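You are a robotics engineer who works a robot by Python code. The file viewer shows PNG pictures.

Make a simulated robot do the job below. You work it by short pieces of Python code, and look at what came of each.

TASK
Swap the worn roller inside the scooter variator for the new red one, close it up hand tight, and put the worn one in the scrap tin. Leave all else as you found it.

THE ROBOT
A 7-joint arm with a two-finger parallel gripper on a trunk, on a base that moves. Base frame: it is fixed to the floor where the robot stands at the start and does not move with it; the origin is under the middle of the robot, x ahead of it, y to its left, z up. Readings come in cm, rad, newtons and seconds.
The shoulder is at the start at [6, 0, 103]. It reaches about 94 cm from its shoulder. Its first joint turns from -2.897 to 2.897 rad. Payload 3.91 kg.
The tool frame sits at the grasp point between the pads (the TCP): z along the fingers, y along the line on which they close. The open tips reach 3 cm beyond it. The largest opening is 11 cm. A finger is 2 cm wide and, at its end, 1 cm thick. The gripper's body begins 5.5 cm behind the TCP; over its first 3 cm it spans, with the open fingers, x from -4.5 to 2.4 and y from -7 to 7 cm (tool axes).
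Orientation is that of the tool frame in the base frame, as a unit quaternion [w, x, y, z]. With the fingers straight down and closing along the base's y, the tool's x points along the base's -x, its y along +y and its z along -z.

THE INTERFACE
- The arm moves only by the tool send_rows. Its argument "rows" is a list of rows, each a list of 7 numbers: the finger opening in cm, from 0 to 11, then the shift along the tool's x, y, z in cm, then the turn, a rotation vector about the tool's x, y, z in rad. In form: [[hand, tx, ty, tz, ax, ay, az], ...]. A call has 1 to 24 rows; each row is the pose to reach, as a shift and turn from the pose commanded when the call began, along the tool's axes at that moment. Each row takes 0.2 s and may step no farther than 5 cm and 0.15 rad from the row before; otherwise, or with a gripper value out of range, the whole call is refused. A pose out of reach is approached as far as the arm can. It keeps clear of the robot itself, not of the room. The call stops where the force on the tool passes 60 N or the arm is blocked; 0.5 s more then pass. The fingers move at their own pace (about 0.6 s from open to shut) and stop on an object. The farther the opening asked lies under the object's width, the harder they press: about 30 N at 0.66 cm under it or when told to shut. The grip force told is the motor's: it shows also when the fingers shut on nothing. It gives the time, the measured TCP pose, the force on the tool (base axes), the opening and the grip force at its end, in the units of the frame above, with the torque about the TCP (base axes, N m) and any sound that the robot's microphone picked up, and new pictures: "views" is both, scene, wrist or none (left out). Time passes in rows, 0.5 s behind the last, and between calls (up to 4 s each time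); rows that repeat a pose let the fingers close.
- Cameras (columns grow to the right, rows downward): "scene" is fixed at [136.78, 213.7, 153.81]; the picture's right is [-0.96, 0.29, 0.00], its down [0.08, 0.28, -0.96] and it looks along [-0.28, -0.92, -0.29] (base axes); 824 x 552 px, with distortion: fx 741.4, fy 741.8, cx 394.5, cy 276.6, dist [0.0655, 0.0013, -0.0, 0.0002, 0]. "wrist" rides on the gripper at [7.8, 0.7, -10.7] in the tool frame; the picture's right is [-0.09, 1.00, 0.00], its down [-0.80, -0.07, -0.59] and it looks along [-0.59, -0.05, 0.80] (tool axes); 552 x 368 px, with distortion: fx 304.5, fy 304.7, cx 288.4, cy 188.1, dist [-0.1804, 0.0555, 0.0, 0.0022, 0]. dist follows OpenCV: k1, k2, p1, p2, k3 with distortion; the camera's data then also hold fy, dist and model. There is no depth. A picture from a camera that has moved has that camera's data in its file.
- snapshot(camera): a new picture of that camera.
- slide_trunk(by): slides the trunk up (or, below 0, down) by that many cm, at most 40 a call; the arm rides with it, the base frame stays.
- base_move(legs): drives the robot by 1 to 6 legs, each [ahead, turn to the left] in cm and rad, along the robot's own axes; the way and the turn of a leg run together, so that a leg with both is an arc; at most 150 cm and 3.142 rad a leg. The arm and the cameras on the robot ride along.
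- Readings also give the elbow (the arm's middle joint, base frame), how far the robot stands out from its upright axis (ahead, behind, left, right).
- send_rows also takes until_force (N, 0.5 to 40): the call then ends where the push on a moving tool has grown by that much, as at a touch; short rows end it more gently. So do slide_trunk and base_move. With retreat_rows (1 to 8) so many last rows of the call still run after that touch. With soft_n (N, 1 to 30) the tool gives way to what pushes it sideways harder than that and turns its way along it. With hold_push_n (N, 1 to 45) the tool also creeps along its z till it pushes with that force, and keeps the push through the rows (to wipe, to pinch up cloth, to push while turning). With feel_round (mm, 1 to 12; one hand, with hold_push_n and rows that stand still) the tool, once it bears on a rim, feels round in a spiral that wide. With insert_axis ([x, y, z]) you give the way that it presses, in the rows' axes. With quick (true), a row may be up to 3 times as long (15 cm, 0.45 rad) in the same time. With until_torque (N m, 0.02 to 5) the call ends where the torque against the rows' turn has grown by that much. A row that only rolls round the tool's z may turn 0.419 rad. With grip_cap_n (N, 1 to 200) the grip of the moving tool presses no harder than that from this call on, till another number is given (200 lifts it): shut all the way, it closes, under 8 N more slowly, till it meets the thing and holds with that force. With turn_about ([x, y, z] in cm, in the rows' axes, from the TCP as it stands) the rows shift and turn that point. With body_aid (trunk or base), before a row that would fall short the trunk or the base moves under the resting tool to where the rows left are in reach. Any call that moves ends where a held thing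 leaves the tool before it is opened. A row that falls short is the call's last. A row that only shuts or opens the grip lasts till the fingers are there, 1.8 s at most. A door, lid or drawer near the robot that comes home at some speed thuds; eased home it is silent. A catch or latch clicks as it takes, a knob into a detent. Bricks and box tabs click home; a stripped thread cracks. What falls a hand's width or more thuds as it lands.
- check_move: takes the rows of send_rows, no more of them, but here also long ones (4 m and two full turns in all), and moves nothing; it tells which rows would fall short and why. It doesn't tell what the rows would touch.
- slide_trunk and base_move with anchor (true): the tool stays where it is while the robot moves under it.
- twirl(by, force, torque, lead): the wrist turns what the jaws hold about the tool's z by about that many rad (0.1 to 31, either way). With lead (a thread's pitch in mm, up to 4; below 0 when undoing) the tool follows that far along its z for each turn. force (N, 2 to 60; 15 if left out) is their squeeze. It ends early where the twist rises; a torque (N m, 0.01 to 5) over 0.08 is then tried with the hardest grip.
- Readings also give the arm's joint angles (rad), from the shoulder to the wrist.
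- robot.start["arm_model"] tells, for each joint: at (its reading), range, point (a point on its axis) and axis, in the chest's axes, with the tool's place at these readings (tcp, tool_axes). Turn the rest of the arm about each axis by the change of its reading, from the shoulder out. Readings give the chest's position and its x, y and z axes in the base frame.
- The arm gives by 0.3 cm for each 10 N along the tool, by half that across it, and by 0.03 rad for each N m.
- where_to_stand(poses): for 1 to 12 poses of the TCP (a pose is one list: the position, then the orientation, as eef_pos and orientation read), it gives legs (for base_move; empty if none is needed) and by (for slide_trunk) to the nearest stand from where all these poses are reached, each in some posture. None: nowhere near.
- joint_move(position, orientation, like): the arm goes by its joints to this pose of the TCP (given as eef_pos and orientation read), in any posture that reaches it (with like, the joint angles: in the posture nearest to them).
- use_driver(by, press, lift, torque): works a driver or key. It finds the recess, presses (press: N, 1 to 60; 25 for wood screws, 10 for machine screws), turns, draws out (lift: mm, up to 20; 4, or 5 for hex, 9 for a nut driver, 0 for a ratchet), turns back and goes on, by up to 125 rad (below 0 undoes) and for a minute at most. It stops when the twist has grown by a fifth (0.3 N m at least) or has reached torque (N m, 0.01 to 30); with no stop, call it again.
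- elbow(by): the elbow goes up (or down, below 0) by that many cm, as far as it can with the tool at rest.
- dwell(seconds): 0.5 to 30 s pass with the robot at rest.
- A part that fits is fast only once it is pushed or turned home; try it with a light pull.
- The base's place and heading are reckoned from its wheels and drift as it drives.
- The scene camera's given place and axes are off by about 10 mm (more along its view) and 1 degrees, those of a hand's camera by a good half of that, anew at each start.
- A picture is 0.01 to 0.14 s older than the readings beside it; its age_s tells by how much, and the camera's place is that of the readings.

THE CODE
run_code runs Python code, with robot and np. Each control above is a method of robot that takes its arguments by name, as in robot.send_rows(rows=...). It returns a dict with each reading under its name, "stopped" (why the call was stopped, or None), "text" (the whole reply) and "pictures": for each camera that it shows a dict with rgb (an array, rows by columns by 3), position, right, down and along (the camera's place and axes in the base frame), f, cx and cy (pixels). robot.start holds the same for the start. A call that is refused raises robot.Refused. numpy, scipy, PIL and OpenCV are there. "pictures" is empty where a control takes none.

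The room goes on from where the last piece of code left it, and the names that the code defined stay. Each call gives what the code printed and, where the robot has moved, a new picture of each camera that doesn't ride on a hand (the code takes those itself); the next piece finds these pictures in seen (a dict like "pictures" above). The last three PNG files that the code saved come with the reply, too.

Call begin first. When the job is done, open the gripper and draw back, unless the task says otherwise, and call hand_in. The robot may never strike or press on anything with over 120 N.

Request:
begin()

```text
The code runs in /workdir/runs/start0.
clock: 0.0
eef_pos: [34.7, -33.95, 108.21]
orientation: [0.0, -0.001, 1.0, 0.001]
ft_force: [0.0, 0.4, 0.7]
wrist_torque: [0.01, -0.02, 0.02]
gripper_width: 11.02
gripper_force: 0.0
joint angles: [1.072, 0.201, 0.236, 1.799, -0.051, 1.148, -0.82]
elbow: [12.07, -9.43, 139.57]
trunk travel left (down, up): [-47.5, 13.5]
robot x, y, heading: [0.02, 0.03, -0.004]
stands out: [40.4, 25.0, 25.8, 41.0]
chest position: [-0.07, 0.03, 103.01]
chest axes: [[1.0, 0.0, 0.0], [0.0, 1.0, 0.0], [0.0, 0.0, 1.0]]
at 0 s; pictures: scene
```

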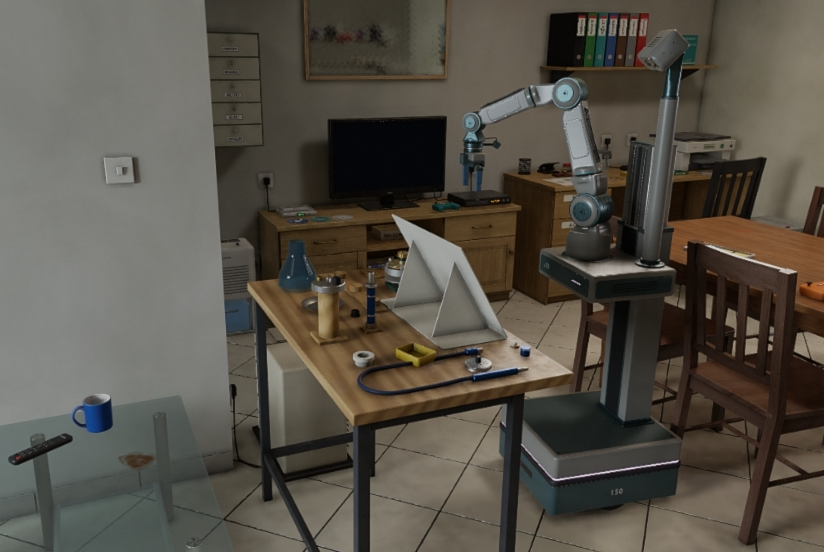

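```python
import json
from PIL import Image
s=robot.start
for k,v in s.items():
    if k!='pictures': print(k, v)
print(s['pictures'].keys())
for k,v in s['pictures']['scene'].items():
    if k!='rgb': print(k,v)
r=robot.snapshot(camera='wrist')
print(r.keys())
print(r['text'])
for k,v in r['pictures']['wrist'].items():
    if k!='rgb': print(k,v)
Image.fromarray(r['pictures']['wrist']['rgb']).save('w.png')
im=Image.fromarray(s['pictures']['scene']['rgb']).crop((230,190,590,440)).resize((1440,1000),Image.LANCZOS); im.save('s.png')
```

```text
stopped None
text clock: 0.0
eef_pos: [34.7, -33.95, 108.21]
orientation: [0.0, -0.001, 1.0, 0.001]
ft_force: [0.0, 0.4, 0.7]
wrist_torque: [0.01, -0.02, 0.02]
gripper_width: 11.02
gripper_force: 0.0
joint angles: [1.072, 0.201, 0.236, 1.799, -0.051, 1.148, -0.82]
elbow: [12.07, -9.43, 139.57]
trunk travel left (down, up): [-47.5, 13.5]
robot x, y, heading: [0.02, 0.03, -0.004]
stands out: [40.4, 25.0, 25.8, 41.0]
chest position: [-0.07, 0.03, 103.01]
chest axes: [[1.0, 0.0, 0.0], [0.0, 1.0, 0.0], [0.0, 0.0, 1.0]]
clock 0.0
eef_pos [34.7, -33.95, 108.21]
orientation [0.0, -0.001, 1.0, 0.001]
ft_force [0.0, 0.4, 0.7]
wrist_torque [0.01, -0.02, 0.02]
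gripper_width 11.02
gripper_force 0.0
joint angles [1.072, 0.201, 0.236, 1.799, -0.051, 1.148, -0.82]
elbow [12.07, -9.43, 139.57]
trunk travel left (down, up) [-47.5, 13.5]
robot x, y, heading [0.02, 0.03, -0.004]
stands out [40.4, 25.0, 25.8, 41.0]
chest position [-0.07, 0.03, 103.01]
chest axes [[1.0, 0.0, 0.0], [0.0, 1.0, 0.0], [0.0, 0.0, 1.0]]
arm_model {'at': [1.07163, 0.20036, 0.23527, 1.79856, -0.05079, 1.14843, -0.81996], 'range': [[-2.86234, 2.86234], [-1.46608, 2.05949], [-2.56563, 2.56563], [0.03491, 2.56563], [-2.86234, 2.86234], [-2.00713, 2.00713], [-3.00197, 3.00197]], 'point': [[6.0, 0.0, -15.99], [6.0, 0.0, 0.01], [7.08, -1.99, 11.18], [12.12, -9.38, 36.51], [20.0, -18.11, 35.37], [34.81, -33.98, 25.61], [34.81, -33.98, 18.61]], 'axis': [[0.0, 0.0, -1.0], [0.8779, 0.4788, 0.0], [0.0953, -0.1747, 0.98], [0.7444, 0.6661, 0.0464], [0.6223, -0.6669, -0.4099], [0.7311, 0.6822, 0.0001], [0.0001, 0.0, -1.0]], 'slides': [False, False, False, False, False, False, False], 'tcp': [34.82, -33.98, 5.11], 'tool_axes': [[-1.0, 0.0, -0.0001], [0.0, 1.0, 0.0], [0.0001, 0.0, -1.0]]}
dict_keys(['scene', 'wrist'])
position [136.78 213.7  153.81]
right [-0.9579  0.2871  0.    ]
down [ 0.0827  0.2759 -0.9576]
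along [-0.275  -0.9173 -0.2881]
f 741.4
cx 394.5
cy 276.6
fy 741.8
dist [ 0.0655  0.0013 -0.      0.0002  0.    ]
model radial
age_s 0.092
dict_keys(['stopped', 'text', 'taken', 'pictures'])
taken
position [ 27.1  -33.34 118.61]
right [ 8.850e-02  9.961e-01 -3.000e-04]
down [ 0.8012 -0.0711  0.5941]
along [ 0.5918 -0.0528 -0.8044]
f 304.5
cx 288.4
cy 188.1
fy 304.7
dist [-0.1804  0.0555  0.      0.0022  0.    ]
model radial
age_s 0.032
at 0 s; pictures: w.png, s.png
```

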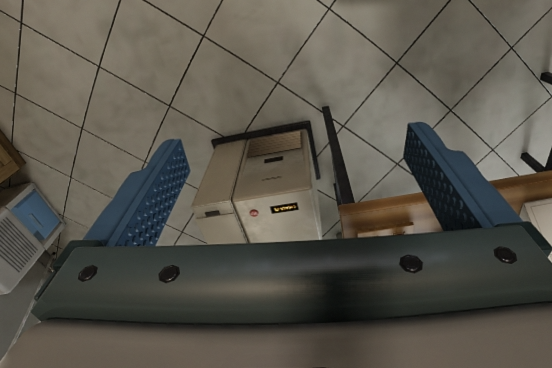

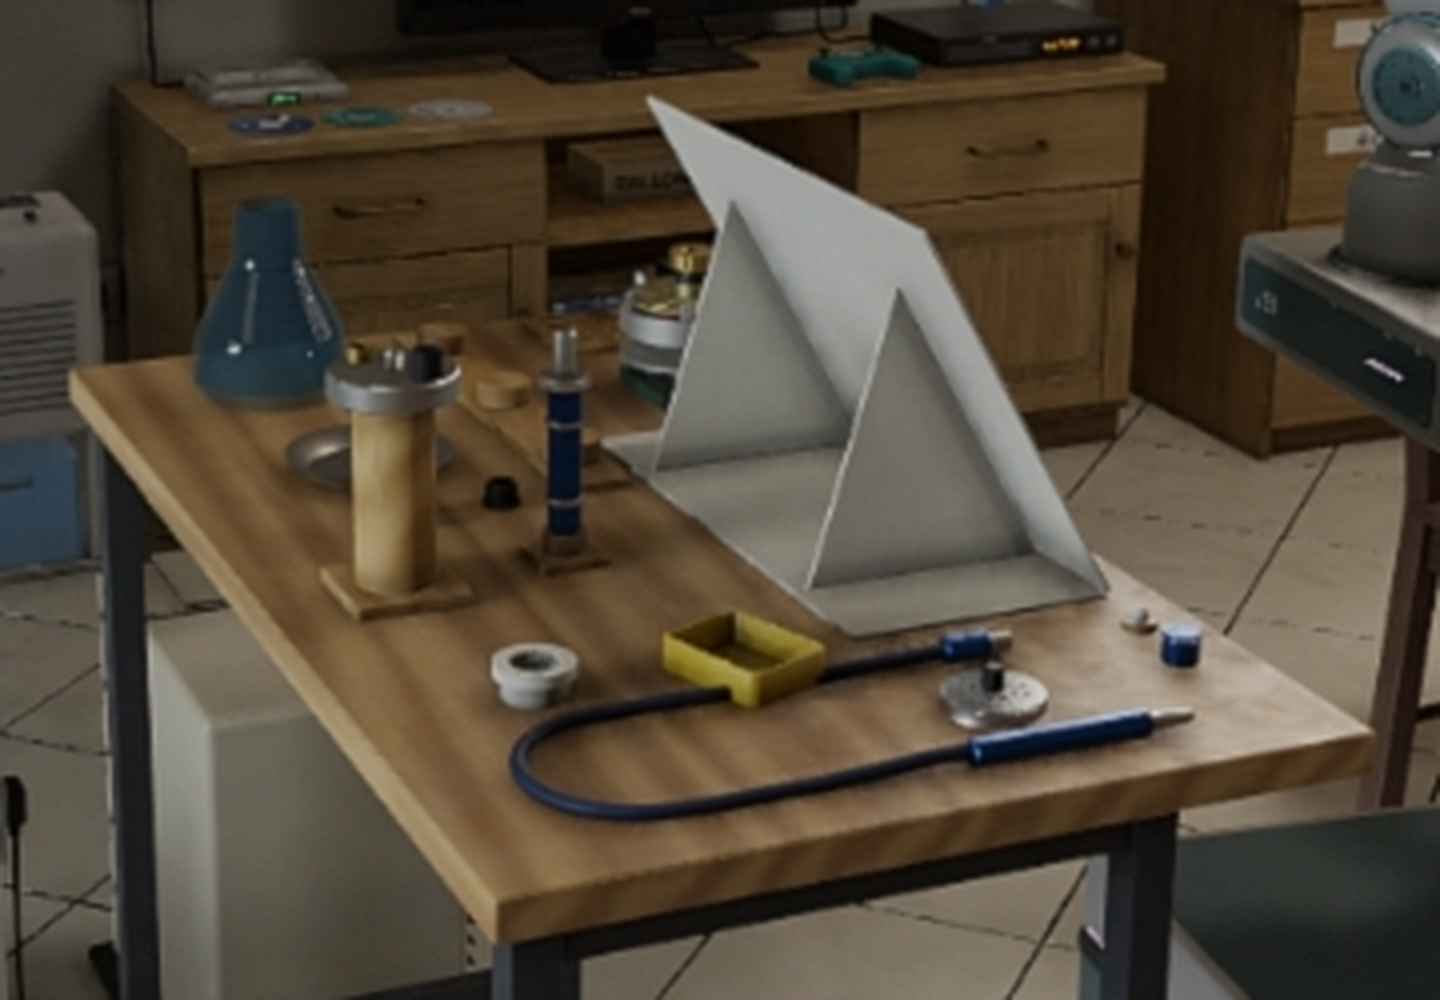

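```python
import cv2
from scipy.spatial.transform import Rotation as Rot
np.set_printoptions(precision=3, suppress=True, linewidth=150)
def q2R(q): return Rot.from_quat([q[1],q[2],q[3],q[0]]).as_matrix()
def R2q(R):
    q=Rot.from_matrix(R).as_quat(); return [q[3],q[0],q[1],q[2]]
def camK(p): return np.array([[p['f'],0,p['cx']],[0,p['fy'],p['cy']],[0,0,1.]])
def camR(p):
    M=np.array([p['right'],p['down'],p['along']],float).T
    U,_,Vt=np.linalg.svd(M); return U@Vt
def ray(p,u,v):
    n=cv2.undistortPointsIter(np.array([[[u,v]]],float),camK(p),np.array(p['dist'],float),None,None,(3,100,1e-9))[0,0]
    d=camR(p)@np.array([n[0],n[1],1.]); return np.array(p['position'],float), d/np.linalg.norm(d)
def onz(p,u,v,z):
    o,d=ray(p,u,v); return o+d*(z-o[2])/d[2]
def proj(p,P):
    P=np.atleast_2d(np.array(P,float)); c=(P-np.array(p['position']))@camR(p)
    return cv2.projectPoints(c,np.zeros(3),np.zeros(3),camK(p),np.array(p['dist'],float))[0][:,0]
def tri(obs):
    A=np.zeros((3,3));b=np.zeros(3)
    for p,u,v in obs:
        o,d=ray(p,u,v);M=np.eye(3)-np.outer(d,d);A+=M;b+=M@o
    P=np.linalg.solve(A,b)
    return P,[ (proj(p,P)[0]-[u,v]).round(1) for p,u,v in obs]
sc=robot.start['pictures']['scene']
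for z in (70,75,80):
    print(z,[onz(sc,u,v,z).round(1) for u,v in [(248,283),(354,416),(573,373),(392,215)]])
print('legs',[onz(sc,u,v,0).round(1) for u,v in [(267,499),(510,560)]])
wp=r['pictures']['wrist']
for z in (70,75,80):
  print(z,onz(wp,340,204,z), onz(wp,548,172,z))
```

```text
70 [array([112.6, -61.1,  70. ]), array([99.6, 55.7, 70. ]), array([36.3, 48.3, 70. ]), array([  24.8, -164.5,   70. ])]
75 [array([114.1, -44.7,  75. ]), array([101.8,  65.2,  75. ]), array([42.3, 58.2, 75. ]), array([  31.5, -141.9,   75. ])]
80 [array([115.5, -28.3,  80. ]), array([104.1,  74.6,  80. ]), array([48.3, 68. , 80. ]), array([  38.2, -119.4,   80. ])]
legs [array([113.5, -23.7,   0. ]), array([44.2, 31.8,  0. ])]
70 [ 67.89  -26.235  70.   ] [63.496 19.261 70.   ]
75 [ 63.694 -26.966  75.   ] [59.753 13.851 75.   ]
80 [ 59.498 -27.697  80.   ] [56.009  8.44  80.   ]
at 0 s; pictures: none, as the robot has not moved
```

```python
ST={'r':robot.start,'hand':11.0}
def upd(r):
    if 'eef_pos' in r: ST['r']=r
    return r
def pose():
    r=ST['r']; return np.array(r['eef_pos'],float), q2R(r['orientation'])
def brief(r):
    print('t',r['clock'],'pos',r['eef_pos'],'q',r['orientation'],'F',r['ft_force'],'T',r['wrist_torque'],'w',r['gripper_width'],'gf',r['gripper_force'],'stop',r['stopped'])
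    known=('clock','eef_pos','orientation','ft_force','wrist_torque','gripper_width','gripper_force','joint angles','elbow','trunk travel','robot x','stands out','chest ')
    for l in r['text'].split('\n'):
        if not l.startswith(known): print('   >',l)
def mkrows(P,R,hand,step=4.0,astep=0.12):
    p0,R0=pose()
    d=R0.T@(np.array(P,float)-p0); a=Rot.from_matrix(R0.T@R).as_rotvec()
    n=max(1,int(np.ceil(np.linalg.norm(d)/step)),int(np.ceil(np.linalg.norm(a)/astep)))
    return [[hand]+list(map(float,d*i/n))+list(map(float,a*i/n)) for i in range(1,n+1)]
def goto(P,R=None,hand=None,step=4.0,astep=0.12,quiet=False,**kw):
    if R is None: R=pose()[1]
    if hand is None: hand=ST['hand']
    ST['hand']=hand
    for it in range(8):
        rows=mkrows(P,R,hand,step,astep)
        last=len(rows)<=24
        r=upd(robot.send_rows(rows=rows[:24],**kw))
        if last or r['stopped']: break
    if not quiet or r['stopped']: brief(r)
    return r
RD=np.array([[-1,0,0],[0,1,0],[0,0,-1.]])
def Rdown(yaw=0,pitch=0):
    # pitch>0: fingers lean ahead (camera looks more level); yaw about base z
    return Rot.from_euler('z',yaw,degrees=True).as_matrix()@Rot.from_euler('y',-pitch,degrees=True).as_matrix()@RD
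PICS={}
def snap(name,cam='wrist',scale=2,crop=None,flip=False):
    p=robot.snapshot(camera=cam)['pictures'][cam]; PICS[name]=p
    show(p,name,scale,crop,flip); return p
def show(p,name,scale=2,crop=None,flip=False,gain=1.0):
    im=Image.fromarray(np.clip(p['rgb'].astype(float)*gain,0,255).astype(np.uint8))
    if crop: im=im.crop(crop)
    im=im.resize((int(im.width*scale),int(im.height*scale)),Image.BICUBIC)
    if flip: im=im.rotate(180)
    im.save(name+'.png')
r=goto([38,-30,122],Rdown())
r=goto([40,15,122],Rdown(0,10))
print(r['text'])
snap('a1',flip=True)
```

```text
t 1.3 pos [38.28, -30.05, 121.99] q [0.0, -0.001, 1.0, 0.0] F [0.0, 0.1, -0.4] T [0.01, 0.0, 0.03] w 11.02 gf 0.1 stop None
   > joints allow a turn about the tool's z of: [3.665, -2.269]
t 4.3 pos [40.1, 14.87, 122.0] q [0.087, 0.003, 0.996, -0.002] F [0.0, 0.2, 0.2] T [0.01, -0.01, 0.01] w 11.02 gf 0.1 stop None
   > joints allow a turn about the tool's z of: [3.665, -3.316]
clock: 4.3
eef_pos: [40.1, 14.87, 122.0]
orientation: [0.087, 0.003, 0.996, -0.002]
ft_force: [0.0, 0.2, 0.2]
wrist_torque: [0.01, -0.01, 0.01]
gripper_width: 11.02
gripper_force: 0.1
joint angles: [0.716, -0.265, 0.935, 1.78, 0.175, 1.353, 0.202]
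elbow: [2.21, 7.41, 139.93]
joints allow a turn about the tool's z of: [3.665, -3.316]
trunk travel left (down, up): [-47.5, 13.5]
robot x, y, heading: [0.02, 0.03, -0.004]
stands out: [43.4, 25.0, 25.8, 25.8]
chest position: [-0.06, 0.05, 102.97]
chest axes: [[1.0, 0.0, -0.0001], [0.0, 1.0, -0.0002], [0.0001, 0.0002, 1.0]]
at 4 s; pictures: scene, a1.png
```

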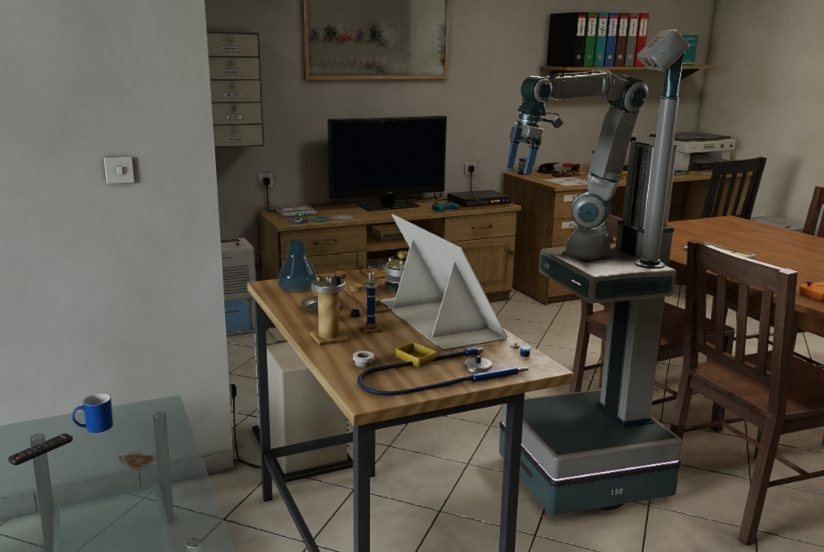

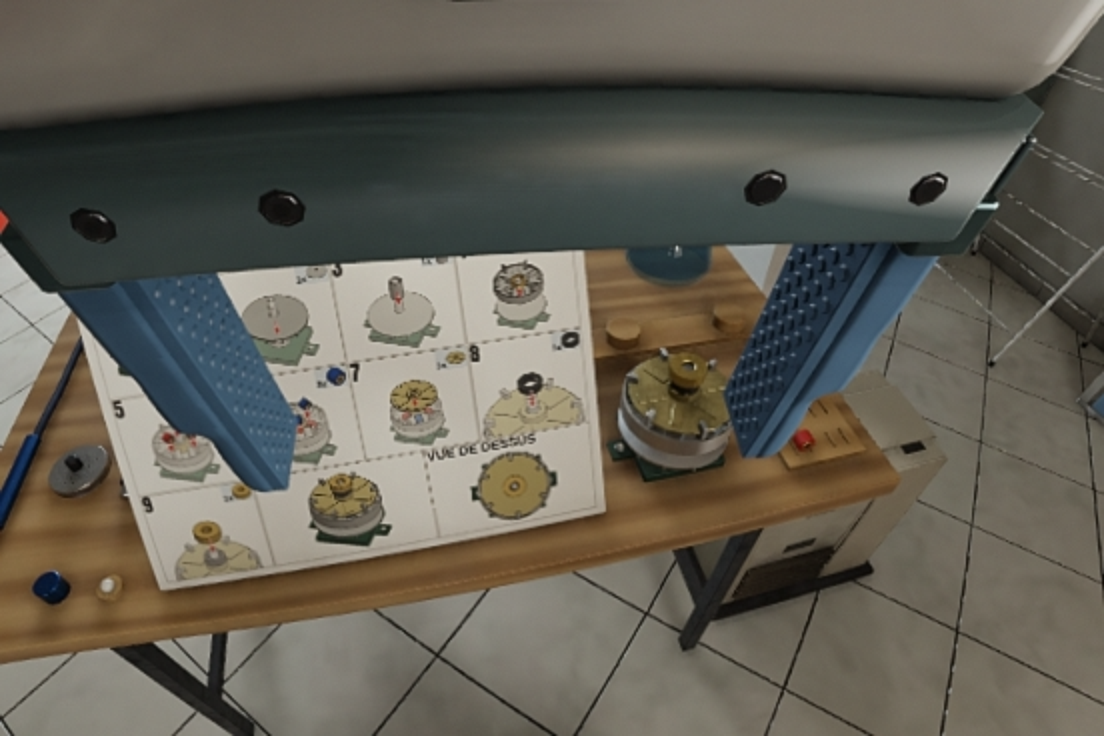

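```python
a1=PICS['a1']
def unf(u,v,s=2,crop=(0,0,552,368)): return (crop[2]-0.5-u/s, crop[3]-0.5-v/s)
print(tri([(a1,*unf(163,589)),(sc,507,339)]))
print(tri([(a1,*unf(686,365)),(sc,402,253)]))
for z in (80,82): print(onz(a1,*unf(605,511),z),onz(a1,*unf(803,438),z),onz(a1,*unf(897,478),z))
print(tri([(a1,*unf(51,580)),(sc,525,348)]))
p0,R0=pose()
CT=R0.T@(np.array(a1['position'])-p0); CR=R0.T@camR(a1); print(CT,CR)
```

```text
(array([55.802, 46.773, 81.532]), [array([ 0.3, -0.4]), array([-0.3, -0.1])])
(array([69.045, -2.62 , 92.935]), [array([-1.1,  3.1]), array([1.3, 1.5])])
[61.924  5.437 80.   ] [ 68.273 -18.237  80.   ] [ 61.552 -26.728  80.   ]
[60.698  5.832 82.   ] [ 66.798 -16.916  82.   ] [ 60.34  -25.075  82.   ]
(array([56.043, 57.26 , 83.14 ]), [array([ 1. , -1.1]), array([-1. , -0.1])])
[  7.805   0.578 -10.657] [[-0.089 -0.801 -0.592]
 [ 0.996 -0.071 -0.053]
 [ 0.001 -0.594  0.804]]
at 4 s; pictures: none, as the robot has not moved
```

```python
def look(target,dist,R,uv=(276,120)):
    # TCP pose so that target is at pixel uv at distance dist with tool orientation R
    n=np.array([(uv[0]-288.4)/304.5,(uv[1]-188.1)/304.7,1]);n/=np.linalg.norm(n)
    d=R@CR@n
    C=np.array(target)-d*dist
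    return C-R@CT
R=Rdown(6,25)
P=look([66,26,95],42,R); print(P)
goto(P,R)
snap('b1',flip=True,scale=2.5)
```

```text
[ 45.997  26.528 116.333]
t 6.1 pos [46.05, 26.95, 116.32] q [0.219, -0.052, 0.974, 0.013] F [0.0, -0.6, -0.9] T [0.02, -0.02, 0.03] w 11.02 gf 0.1 stop None
   > joints allow a turn about the tool's z of: [3.491, -3.665]
at 6 s; pictures: scene, b1.png
```

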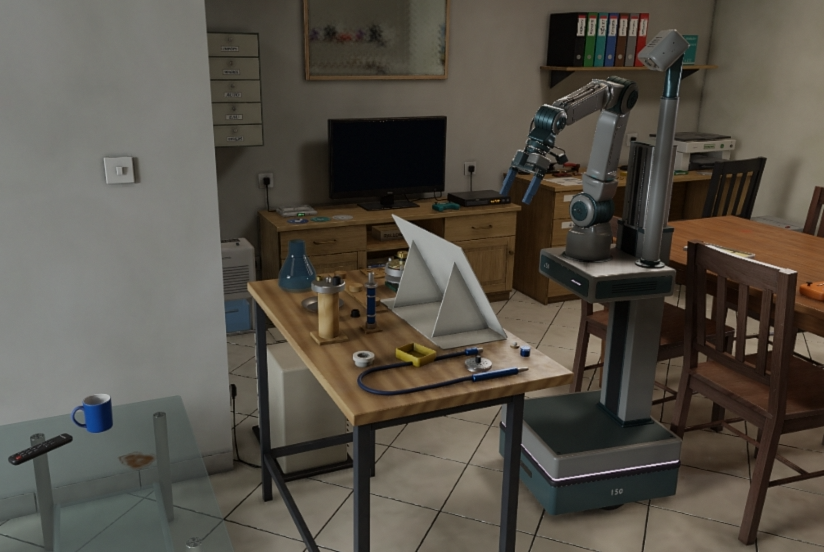

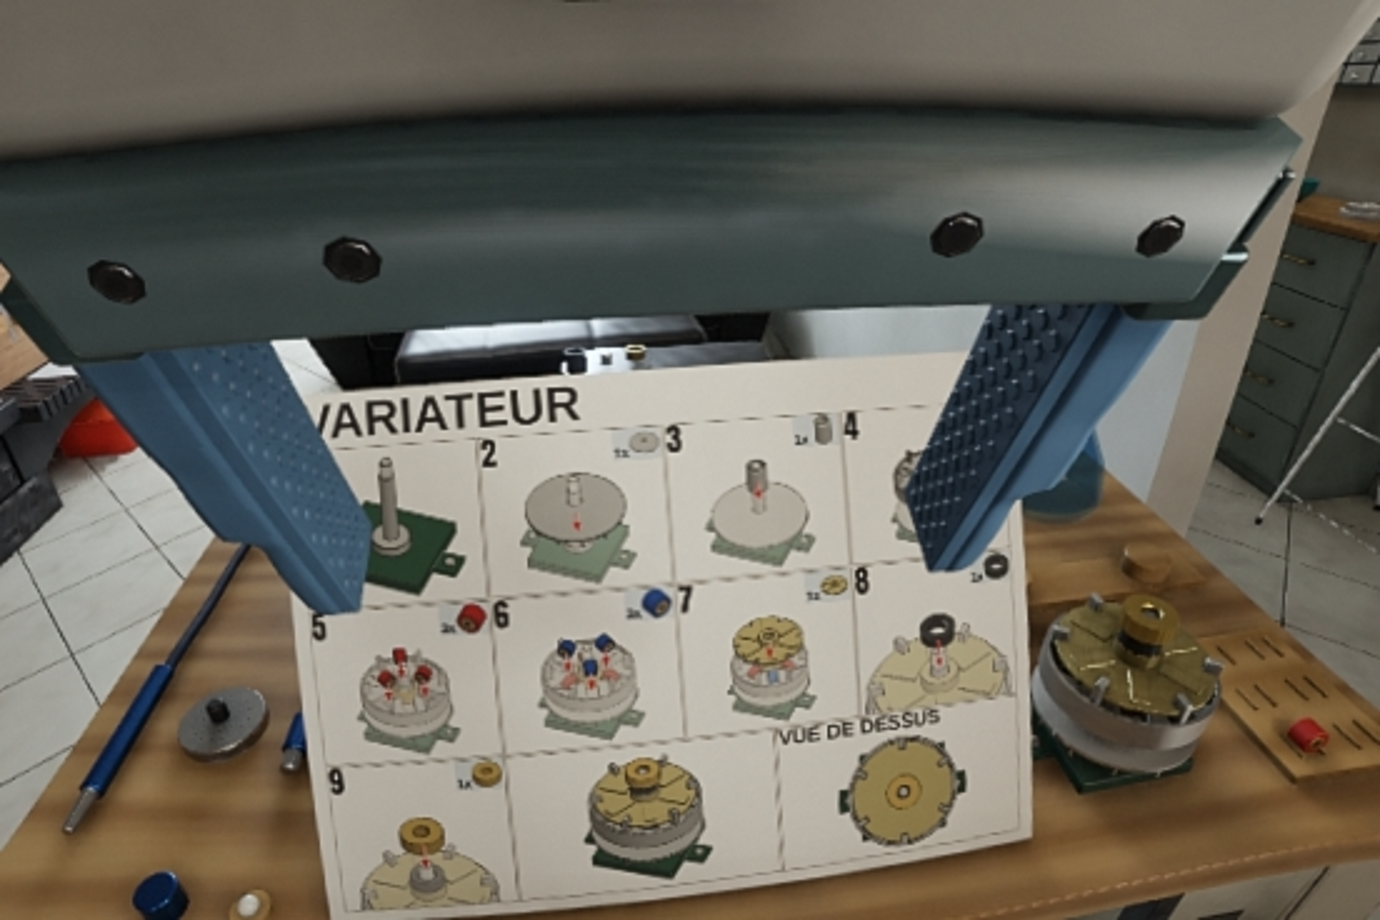

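```python
b1=PICS['b1']
for (ua,ub) in [((605,511),(1031,836)),((163,589),(332,918)),((530,383),(938,629)),((207,531),(421,833)),((513,486),(903,791)),((335,376),(656,601)),((397,288),(756,470))]:
    print(tri([(a1,*unf(*ua)),(b1,*unf(*ub,2.5))]))
```

```text
(array([61.515,  5.518, 80.389]), [array([-0.1, -0.8]), array([0.2, 1. ])])
(array([56.415, 47.519, 80.246]), [array([-0. , -0.5]), array([-0.1,  0.7])])
(array([67.574, 12.102, 92.636]), [array([-0.3, -0.9]), array([0.4, 1.1])])
(array([59.188, 41.66 , 85.42 ]), [array([-0.2, -1. ]), array([0.1, 1.3])])
(array([62.324, 14.24 , 84.777]), [array([-0.2, -0.9]), array([0.2, 1.2])])
(array([66.945, 28.404, 95.83 ]), [array([-0.4, -1. ]), array([0.4, 1.2])])
(array([ 71.342,  22.683, 101.272]), [array([-0.1, -0.2]), array([0.1, 0.3])])
at 6 s; pictures: none, as the robot has not moved
```

```python
R=Rdown(7,20)
P=look([67,35,95],27,R,(276,100)); print(P)
goto(P,R); snap('c1',flip=True,scale=3,crop=(60,0,500,250))
P=look([68,17,95],27,R,(276,100)); print(P)
goto(P,R); snap('c2',flip=True,scale=3,crop=(60,0,500,250))
R=Rdown(7,5)
P=look([61,27,86],30,R,(276,100)); print(P)
goto(P,R); snap('c3',flip=True,scale=2.5,crop=(0,0,552,250))
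```

```text
[ 60.523  35.537 108.262]
t 7.8 pos [60.35, 35.1, 108.07] q [0.172, -0.06, 0.983, 0.009] F [0.2, -0.5, -0.5] T [-0.03, -0.03, -0.05] w 11.02 gf 0.1 stop None
   > joints allow a turn about the tool's z of: [3.142, -3.316]
[ 61.523  17.537 108.262]
t 9.3 pos [61.56, 17.36, 107.98] q [0.173, -0.062, 0.983, 0.011] F [-0.2, -0.2, -0.2] T [-0.01, 0.04, -0.01] w 11.02 gf 0.1 stop None
   > joints allow a turn about the tool's z of: [3.491, -2.967]
[ 56.86   28.037 103.168]
t 10.5 pos [56.7, 28.23, 103.24] q [0.041, -0.06, 0.997, 0.003] F [-0.1, 0.0, 0.2] T [0.02, 0.0, 0.01] w 11.02 gf 0.0 stop None
   > joints allow a turn about the tool's z of: [3.316, -3.142]
at 10 s; pictures: scene, c1.png, c2.png, c3.png
```

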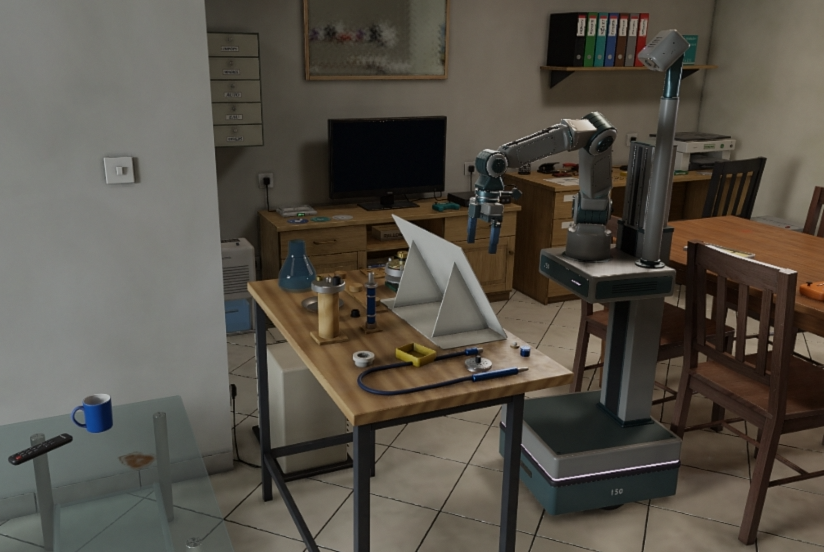

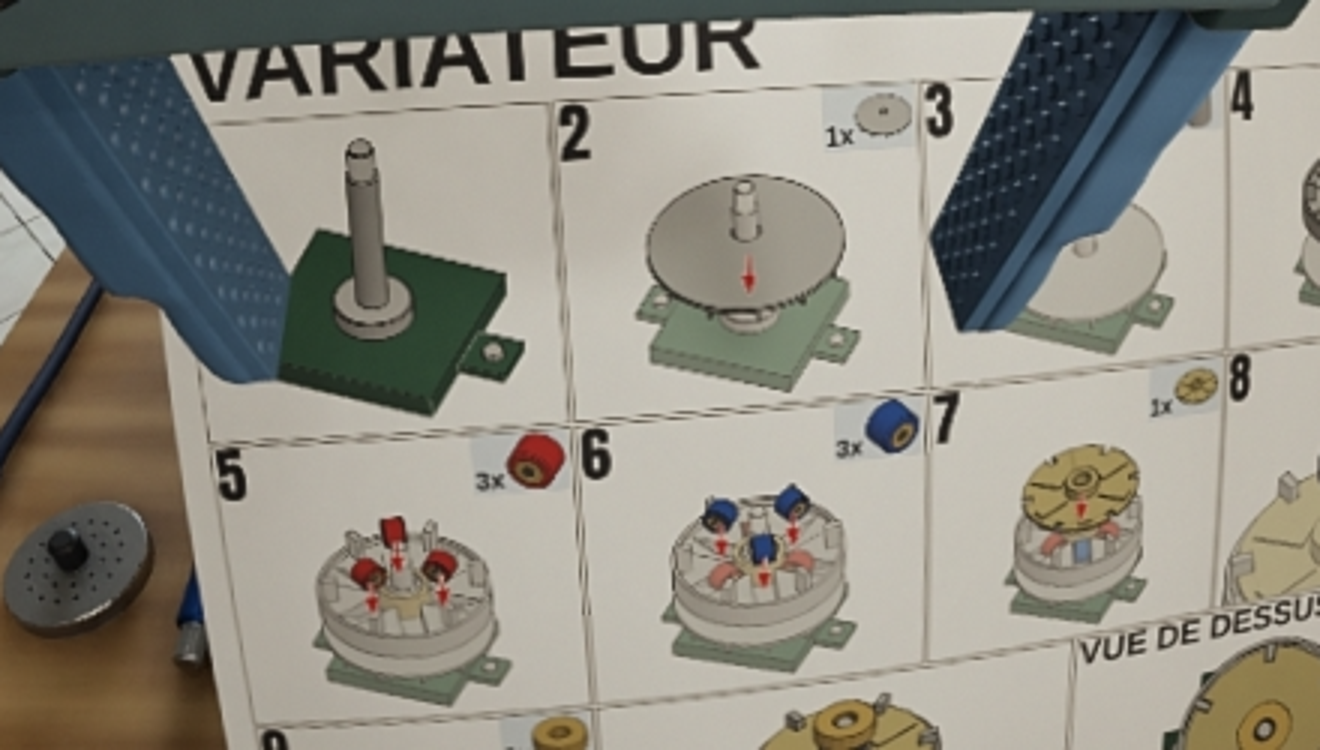

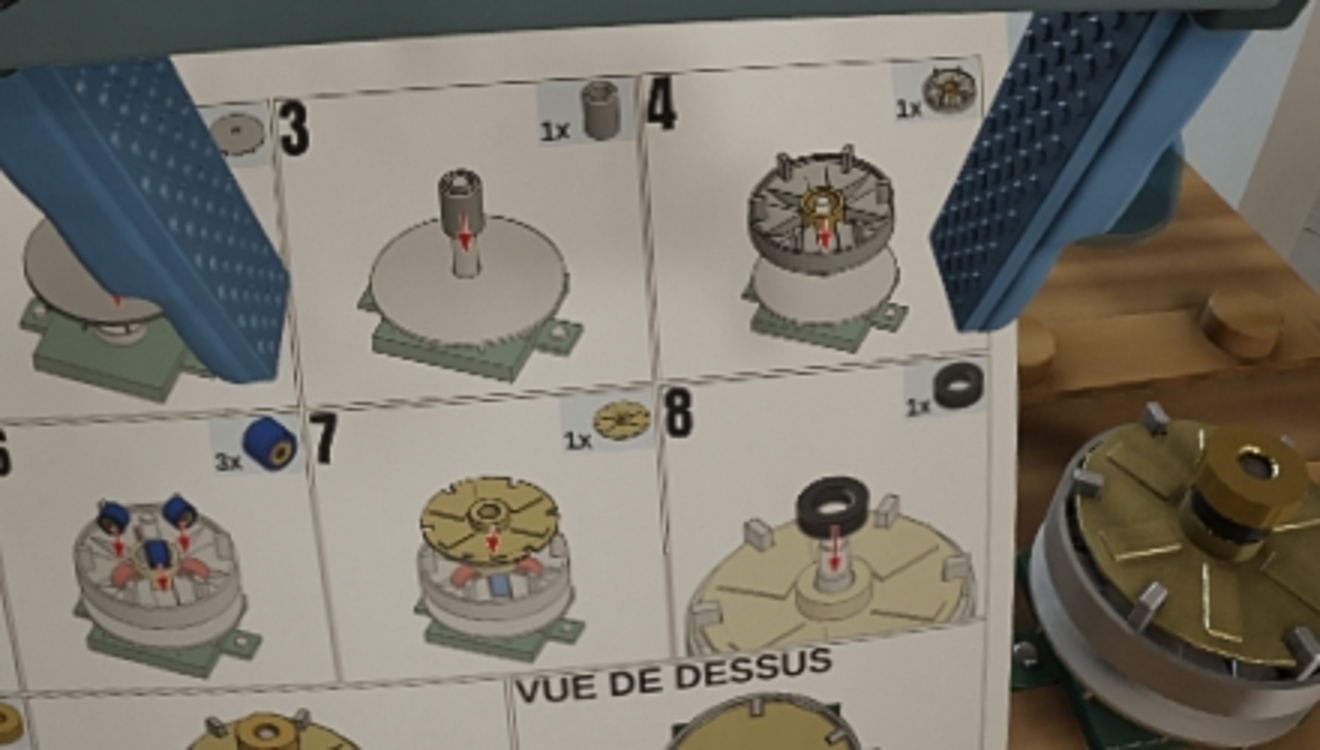

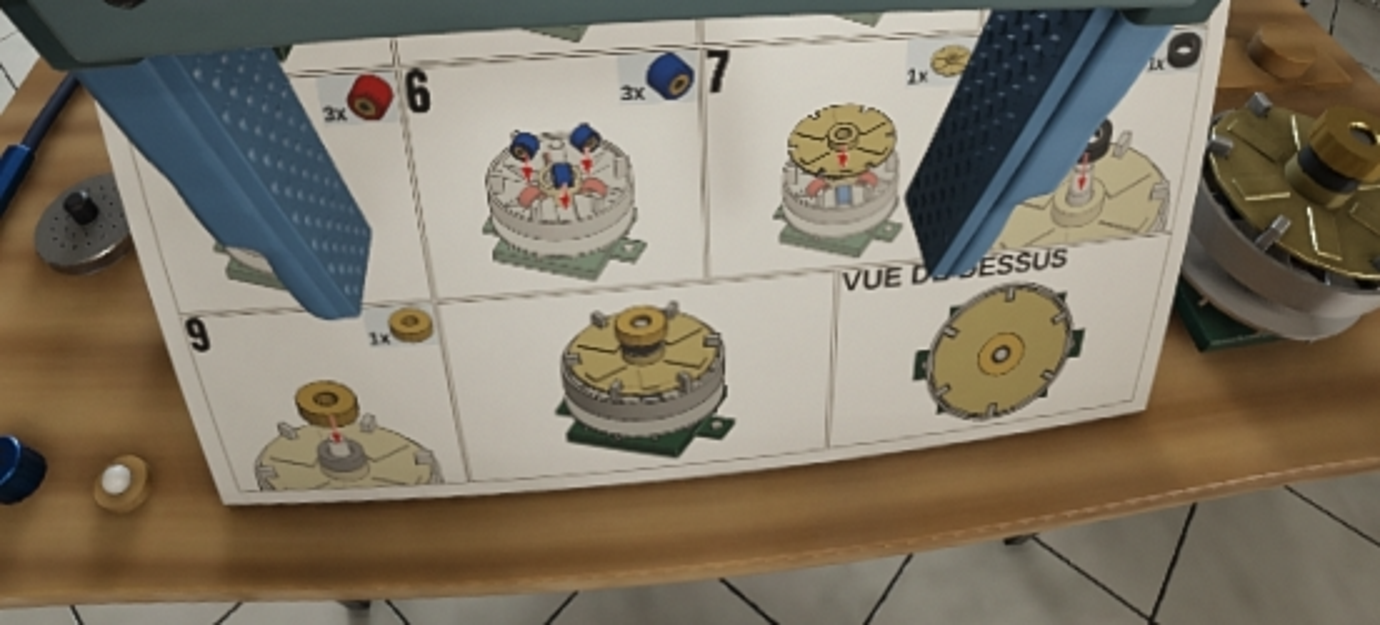

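```python
goto([52,25,118],Rdown(0,0),quiet=True)
goto([58,-10,118],Rdown(0,0))
snap('d1',flip=True,scale=2.5,crop=(0,0,552,250))
goto([76,-10,118],Rdown(0,0),body_aid='trunk')
snap('d2',flip=True,scale=2.5,crop=(0,0,552,250))
print(ST['r']['text'])
```

```text
t 13.9 pos [58.38, -10.22, 117.86] q [-0.001, 0.002, 1.0, 0.0] F [-1.2, -0.2, -0.9] T [0.0, 0.01, 0.04] w 11.02 gf 0.1 stop None
   > joints allow a turn about the tool's z of: [3.84, -2.443]
t 18.3 pos [69.69, -9.53, 117.85] q [-0.003, -0.004, 1.0, -0.002] F [1.0, -0.2, -0.1] T [-0.01, 0.01, 0.0] w 11.02 gf 0.1 stop None
   > out of reach, approached as far as the arm can: row 4 (row 4: joint 1 at its end (1 is at the shoulder); short by 2.9 cm and 0.0 rad)
   > joints allow a turn about the tool's z of: [3.491, -2.443]
   > moved under the tool (ahead, left, up): [0.0, 0.0, 8.0]
clock: 18.3
eef_pos: [69.69, -9.53, 117.85]
orientation: [-0.003, -0.004, 1.0, -0.002]
ft_force: [1.0, -0.2, -0.1]
wrist_torque: [-0.01, 0.01, 0.0]
gripper_width: 11.02
gripper_force: 0.1
joint angles: [2.864, -1.11, 1.63, 0.813, 1.183, 1.841, -0.583]
elbow: [40.13, 5.74, 127.66]
out of reach, approached as far as the arm can: row 4 (row 4: joint 1 at its end (1 is at the shoulder); short by 2.9 cm and 0.0 rad)
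joints allow a turn about the tool's z of: [3.491, -2.443]
moved under the tool (ahead, left, up): [0.0, 0.0, 8.0]
trunk travel left (down, up): [-55.5, 5.5]
robot x, y, heading: [0.02, 0.03, -0.004]
stands out: [75.2, 25.0, 25.8, 25.8]
chest position: [-0.01, -0.04, 110.93]
chest axes: [[1.0, 0.0, -0.0001], [0.0, 1.0, -0.0001], [0.0001, 0.0001, 1.0]]
at 18 s; pictures: scene, d1.png, d2.png
```

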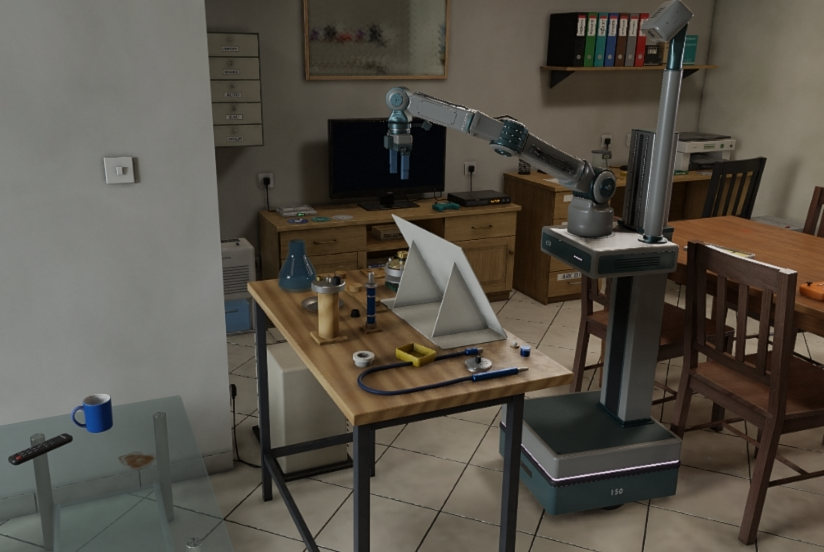

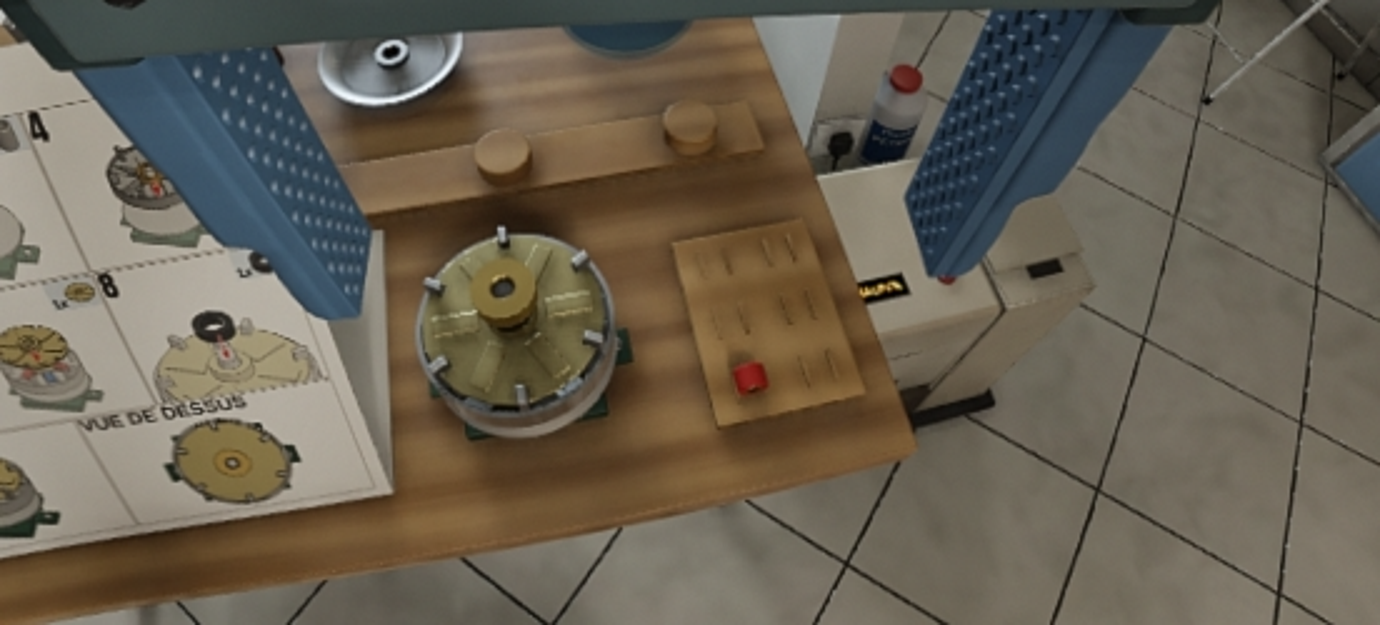

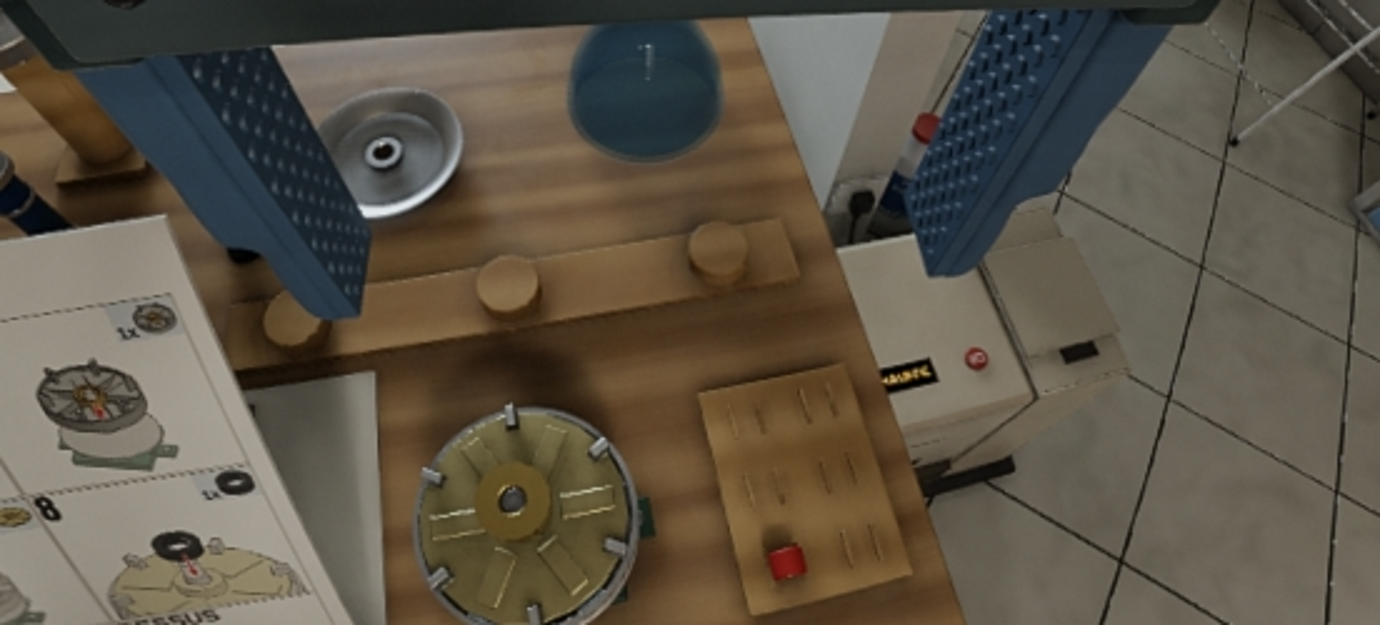

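```python
goto([50,-10,120],Rdown(0,0))
print(ST['r']['joint angles'],ST['r']['elbow'])
try:
    r=upd(robot.joint_move(position=[45,-10,120],orientation=R2q(RD),like=[0.25,0.1,0,1.7,0,1.35,0.25])); print(r['text'])
except robot.Refused as e: print('refused',e)
```

```text
t 19.7 pos [50.44, -9.85, 120.31] q [0.008, 0.0, 1.0, 0.0] F [-0.4, -0.8, 0.8] T [0.01, 0.0, 0.0] w 11.02 gf 0.1 stop None
   > joints allow a turn about the tool's z of: [4.189, -2.443]
[2.358, -0.902, 1.354, 1.693, 0.894, 1.656, -1.018] [29.15, 18.3, 135.34]
clock: 24.1
eef_pos: [44.97, -9.92, 120.05]
orientation: [0.002, 0.0, 1.0, 0.001]
ft_force: [-0.5, -0.4, -0.6]
wrist_torque: [-0.02, 0.04, 0.01]
gripper_width: 11.02
gripper_force: 0.0
joint angles: [0.55, 0.059, 0.312, 1.855, -0.016, 1.227, -0.23]
elbow: [11.52, -2.17, 148.64]
trunk travel left (down, up): [-55.5, 5.5]
robot x, y, heading: [0.02, 0.03, -0.004]
stands out: [49.6, 25.0, 25.8, 25.8]
chest position: [-0.02, -0.04, 110.92]
chest axes: [[1.0, 0.0, 0.0], [0.0, 1.0, -0.0001], [0.0, 0.0001, 1.0]]
at 24 s; pictures: scene
```

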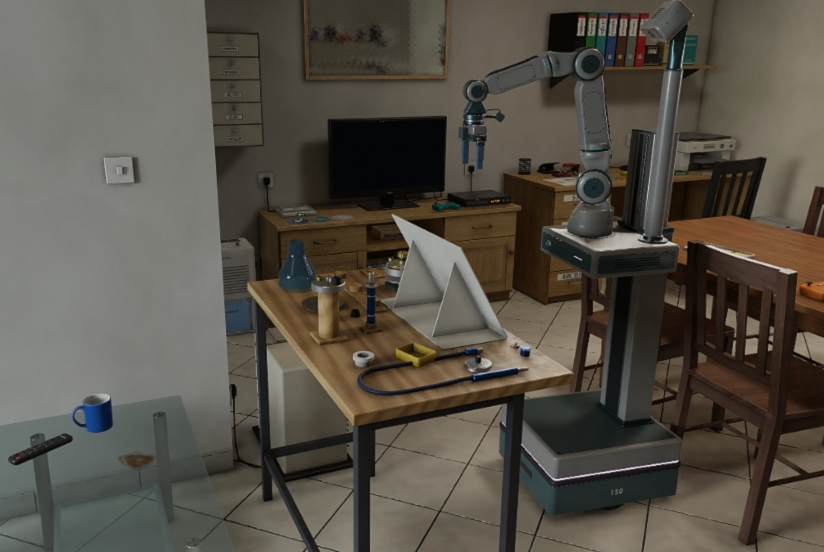

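```python
r=upd(robot.base_move(legs=[[18,0]])); print(r['text'])
snap('e1',flip=True,scale=2.5,crop=(0,0,552,250))
```

```text
clock: 26.0
eef_pos: [62.26, -9.96, 120.08]
orientation: [0.002, 0.001, 1.0, 0.002]
ft_force: [-0.4, -0.4, -1.1]
wrist_torque: [-0.01, 0.0, 0.0]
gripper_width: 11.02
gripper_force: 0.0
joint angles: [0.55, 0.059, 0.312, 1.857, -0.016, 1.225, -0.23]
elbow: [28.9, -1.83, 148.43]
trunk travel left (down, up): [-55.5, 5.5]
robot x, y, heading: [17.26, 0.32, -0.001]
stands out: [49.6, 25.0, 25.8, 25.8]
chest position: [17.25, 0.05, 110.98]
chest axes: [[1.0, -0.0009, 0.0003], [0.0009, 1.0, 0.0], [-0.0003, 0.0, 1.0]]
at 26 s; pictures: scene, e1.png
```

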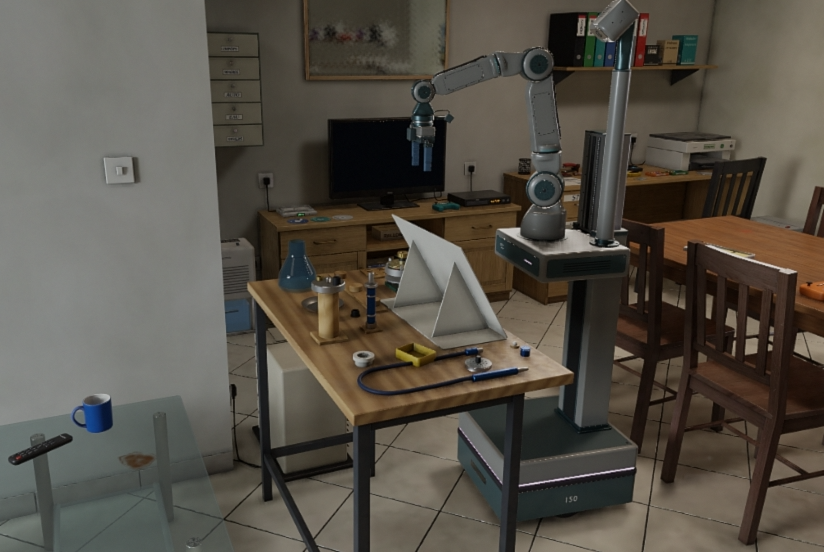

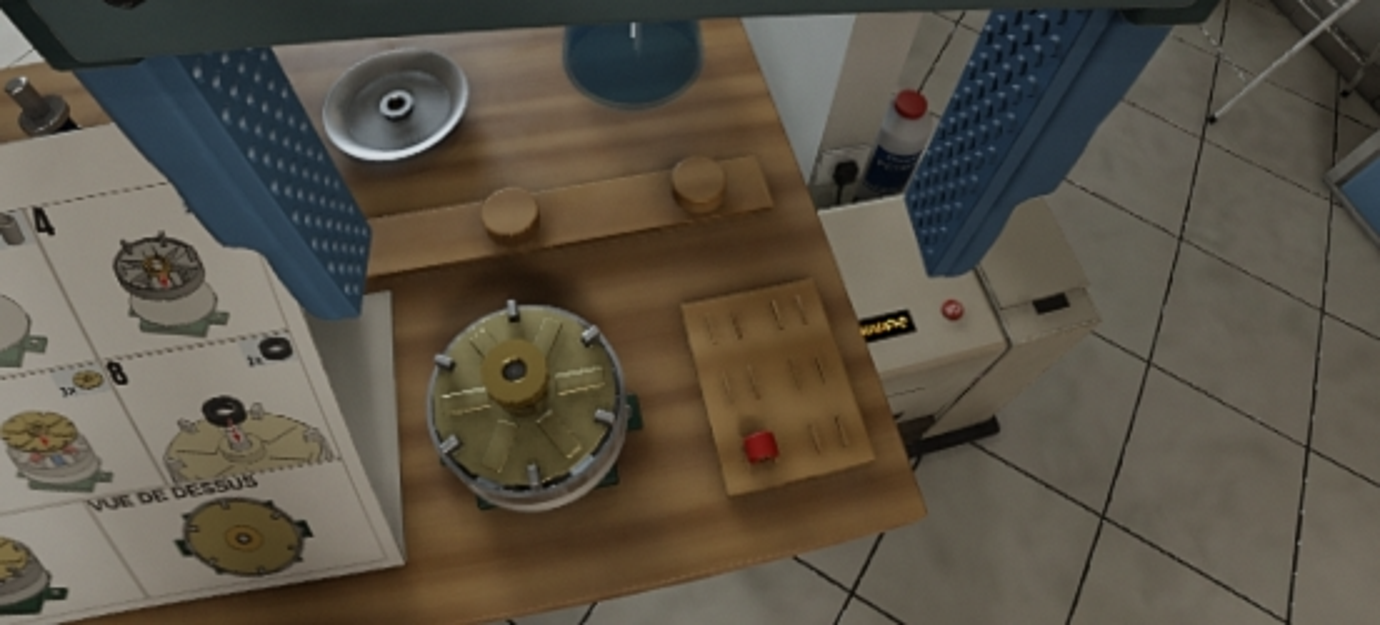

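```python
print(onz(sc,416,355,81))
goto([68,20,124],Rdown(0,0),quiet=True)
goto([70,50,120],Rdown(20,0))
snap('f1',flip=True,scale=2.5,crop=(0,0,552,250))
print(ST['r']['joint angles'],ST['r']['elbow'])
```

```text
[81.782 49.101 81.   ]
t 30.2 pos [69.95, 48.51, 120.15] q [-0.001, -0.169, 0.986, 0.002] F [0.2, -0.2, 0.7] T [0.0, 0.01, 0.04] w 11.02 gf 0.0 stop None
   > out of reach, approached as far as the arm can: row 8 (row 8: the arm is stretched; short by 1.4 cm and 0.017 rad)
   > joints allow a turn about the tool's z of: [2.443, -3.491]
[-0.756, 1.079, 0.522, 0.188, -0.478, 1.899, 0.515] [47.51, 25.59, 126.3]
at 30 s; pictures: scene, f1.png
```

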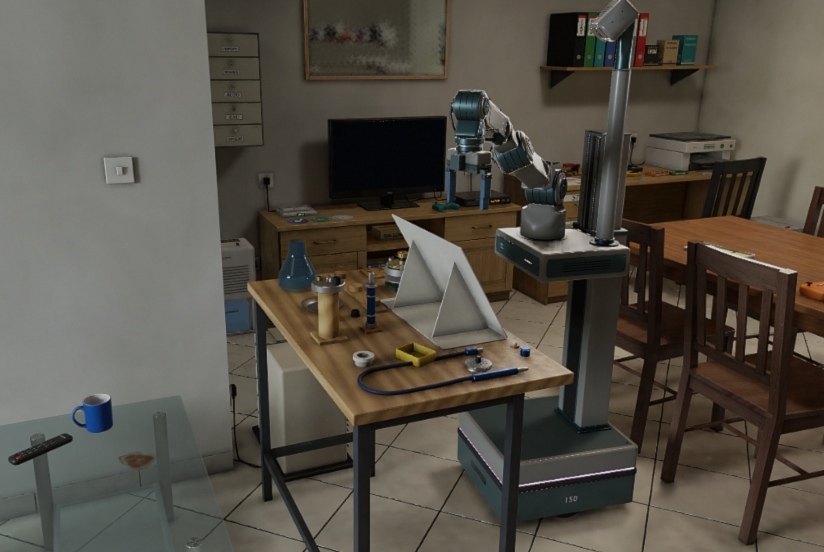

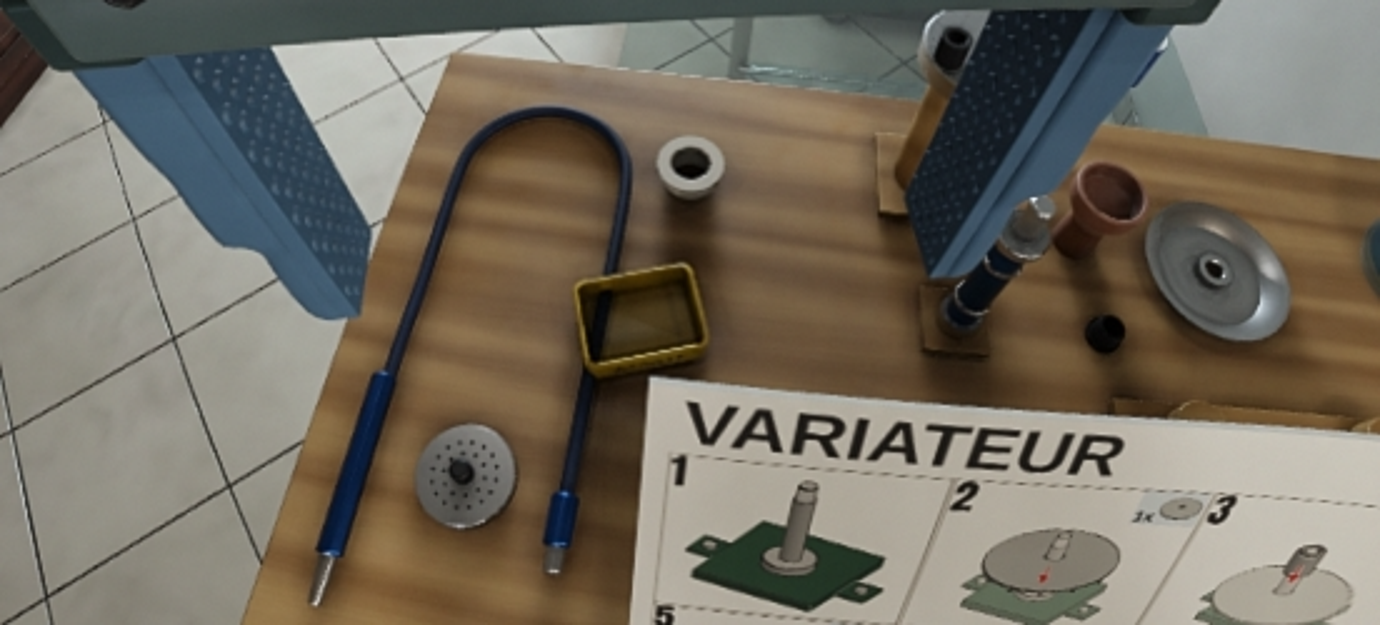

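```python
goto([62,15,122],Rdown(0,0),quiet=True)
goto([62,-8,118],Rdown(0,0),quiet=True)
V=np.array([69.5,-4,88])
CAL=[]
def calshot(name,P,R):
    goto(P,R,quiet=True)
    r=upd(robot.dwell(seconds=0.6))
    p=robot.snapshot(camera='wrist')['pictures']['wrist']; p['tcp']=pose(); PICS[name]=p; CAL.append(name)
    print(name,r['eef_pos'],r['joint angles'])
    return p
views=[(0,0,36,(276,130)),(0,-20,36,(276,130)),(35,0,36,(276,130)),(70,0,36,(276,130)),(70,-20,36,(276,130)),(35,15,36,(276,130)),(0,15,40,(276,130)),(-35,-15,40,(276,130))]
for yaw,pit,d,uv in views:
    R=Rdown(yaw,pit);P=look(V,d,R,uv);print(yaw,pit,P, P+R@CT)
```

```text
0 0 [ 61.909  -1.74  109.761] [ 54.105  -1.162 120.418]
0 -20 [ 69.81   -1.74  111.045] [ 66.121  -1.162 123.729]
35 0 [ 61.986  -6.503 109.761] [ 55.261 -10.506 120.418]
70 0 [ 64.781 -10.36  109.761] [ 61.568 -17.496 120.418]
70 -20 [ 67.483  -2.936 111.045] [ 65.678  -6.205 123.729]
35 15 [ 57.584  -9.585 107.055] [ 48.818 -15.018 115.329]
0 15 [ 53.951  -1.425 110.092] [ 43.654  -0.847 118.366]
-35 -15 [ 68.995  -0.503 114.907] [ 65.41    2.713 127.22 ]
at 35 s; pictures: scene
```

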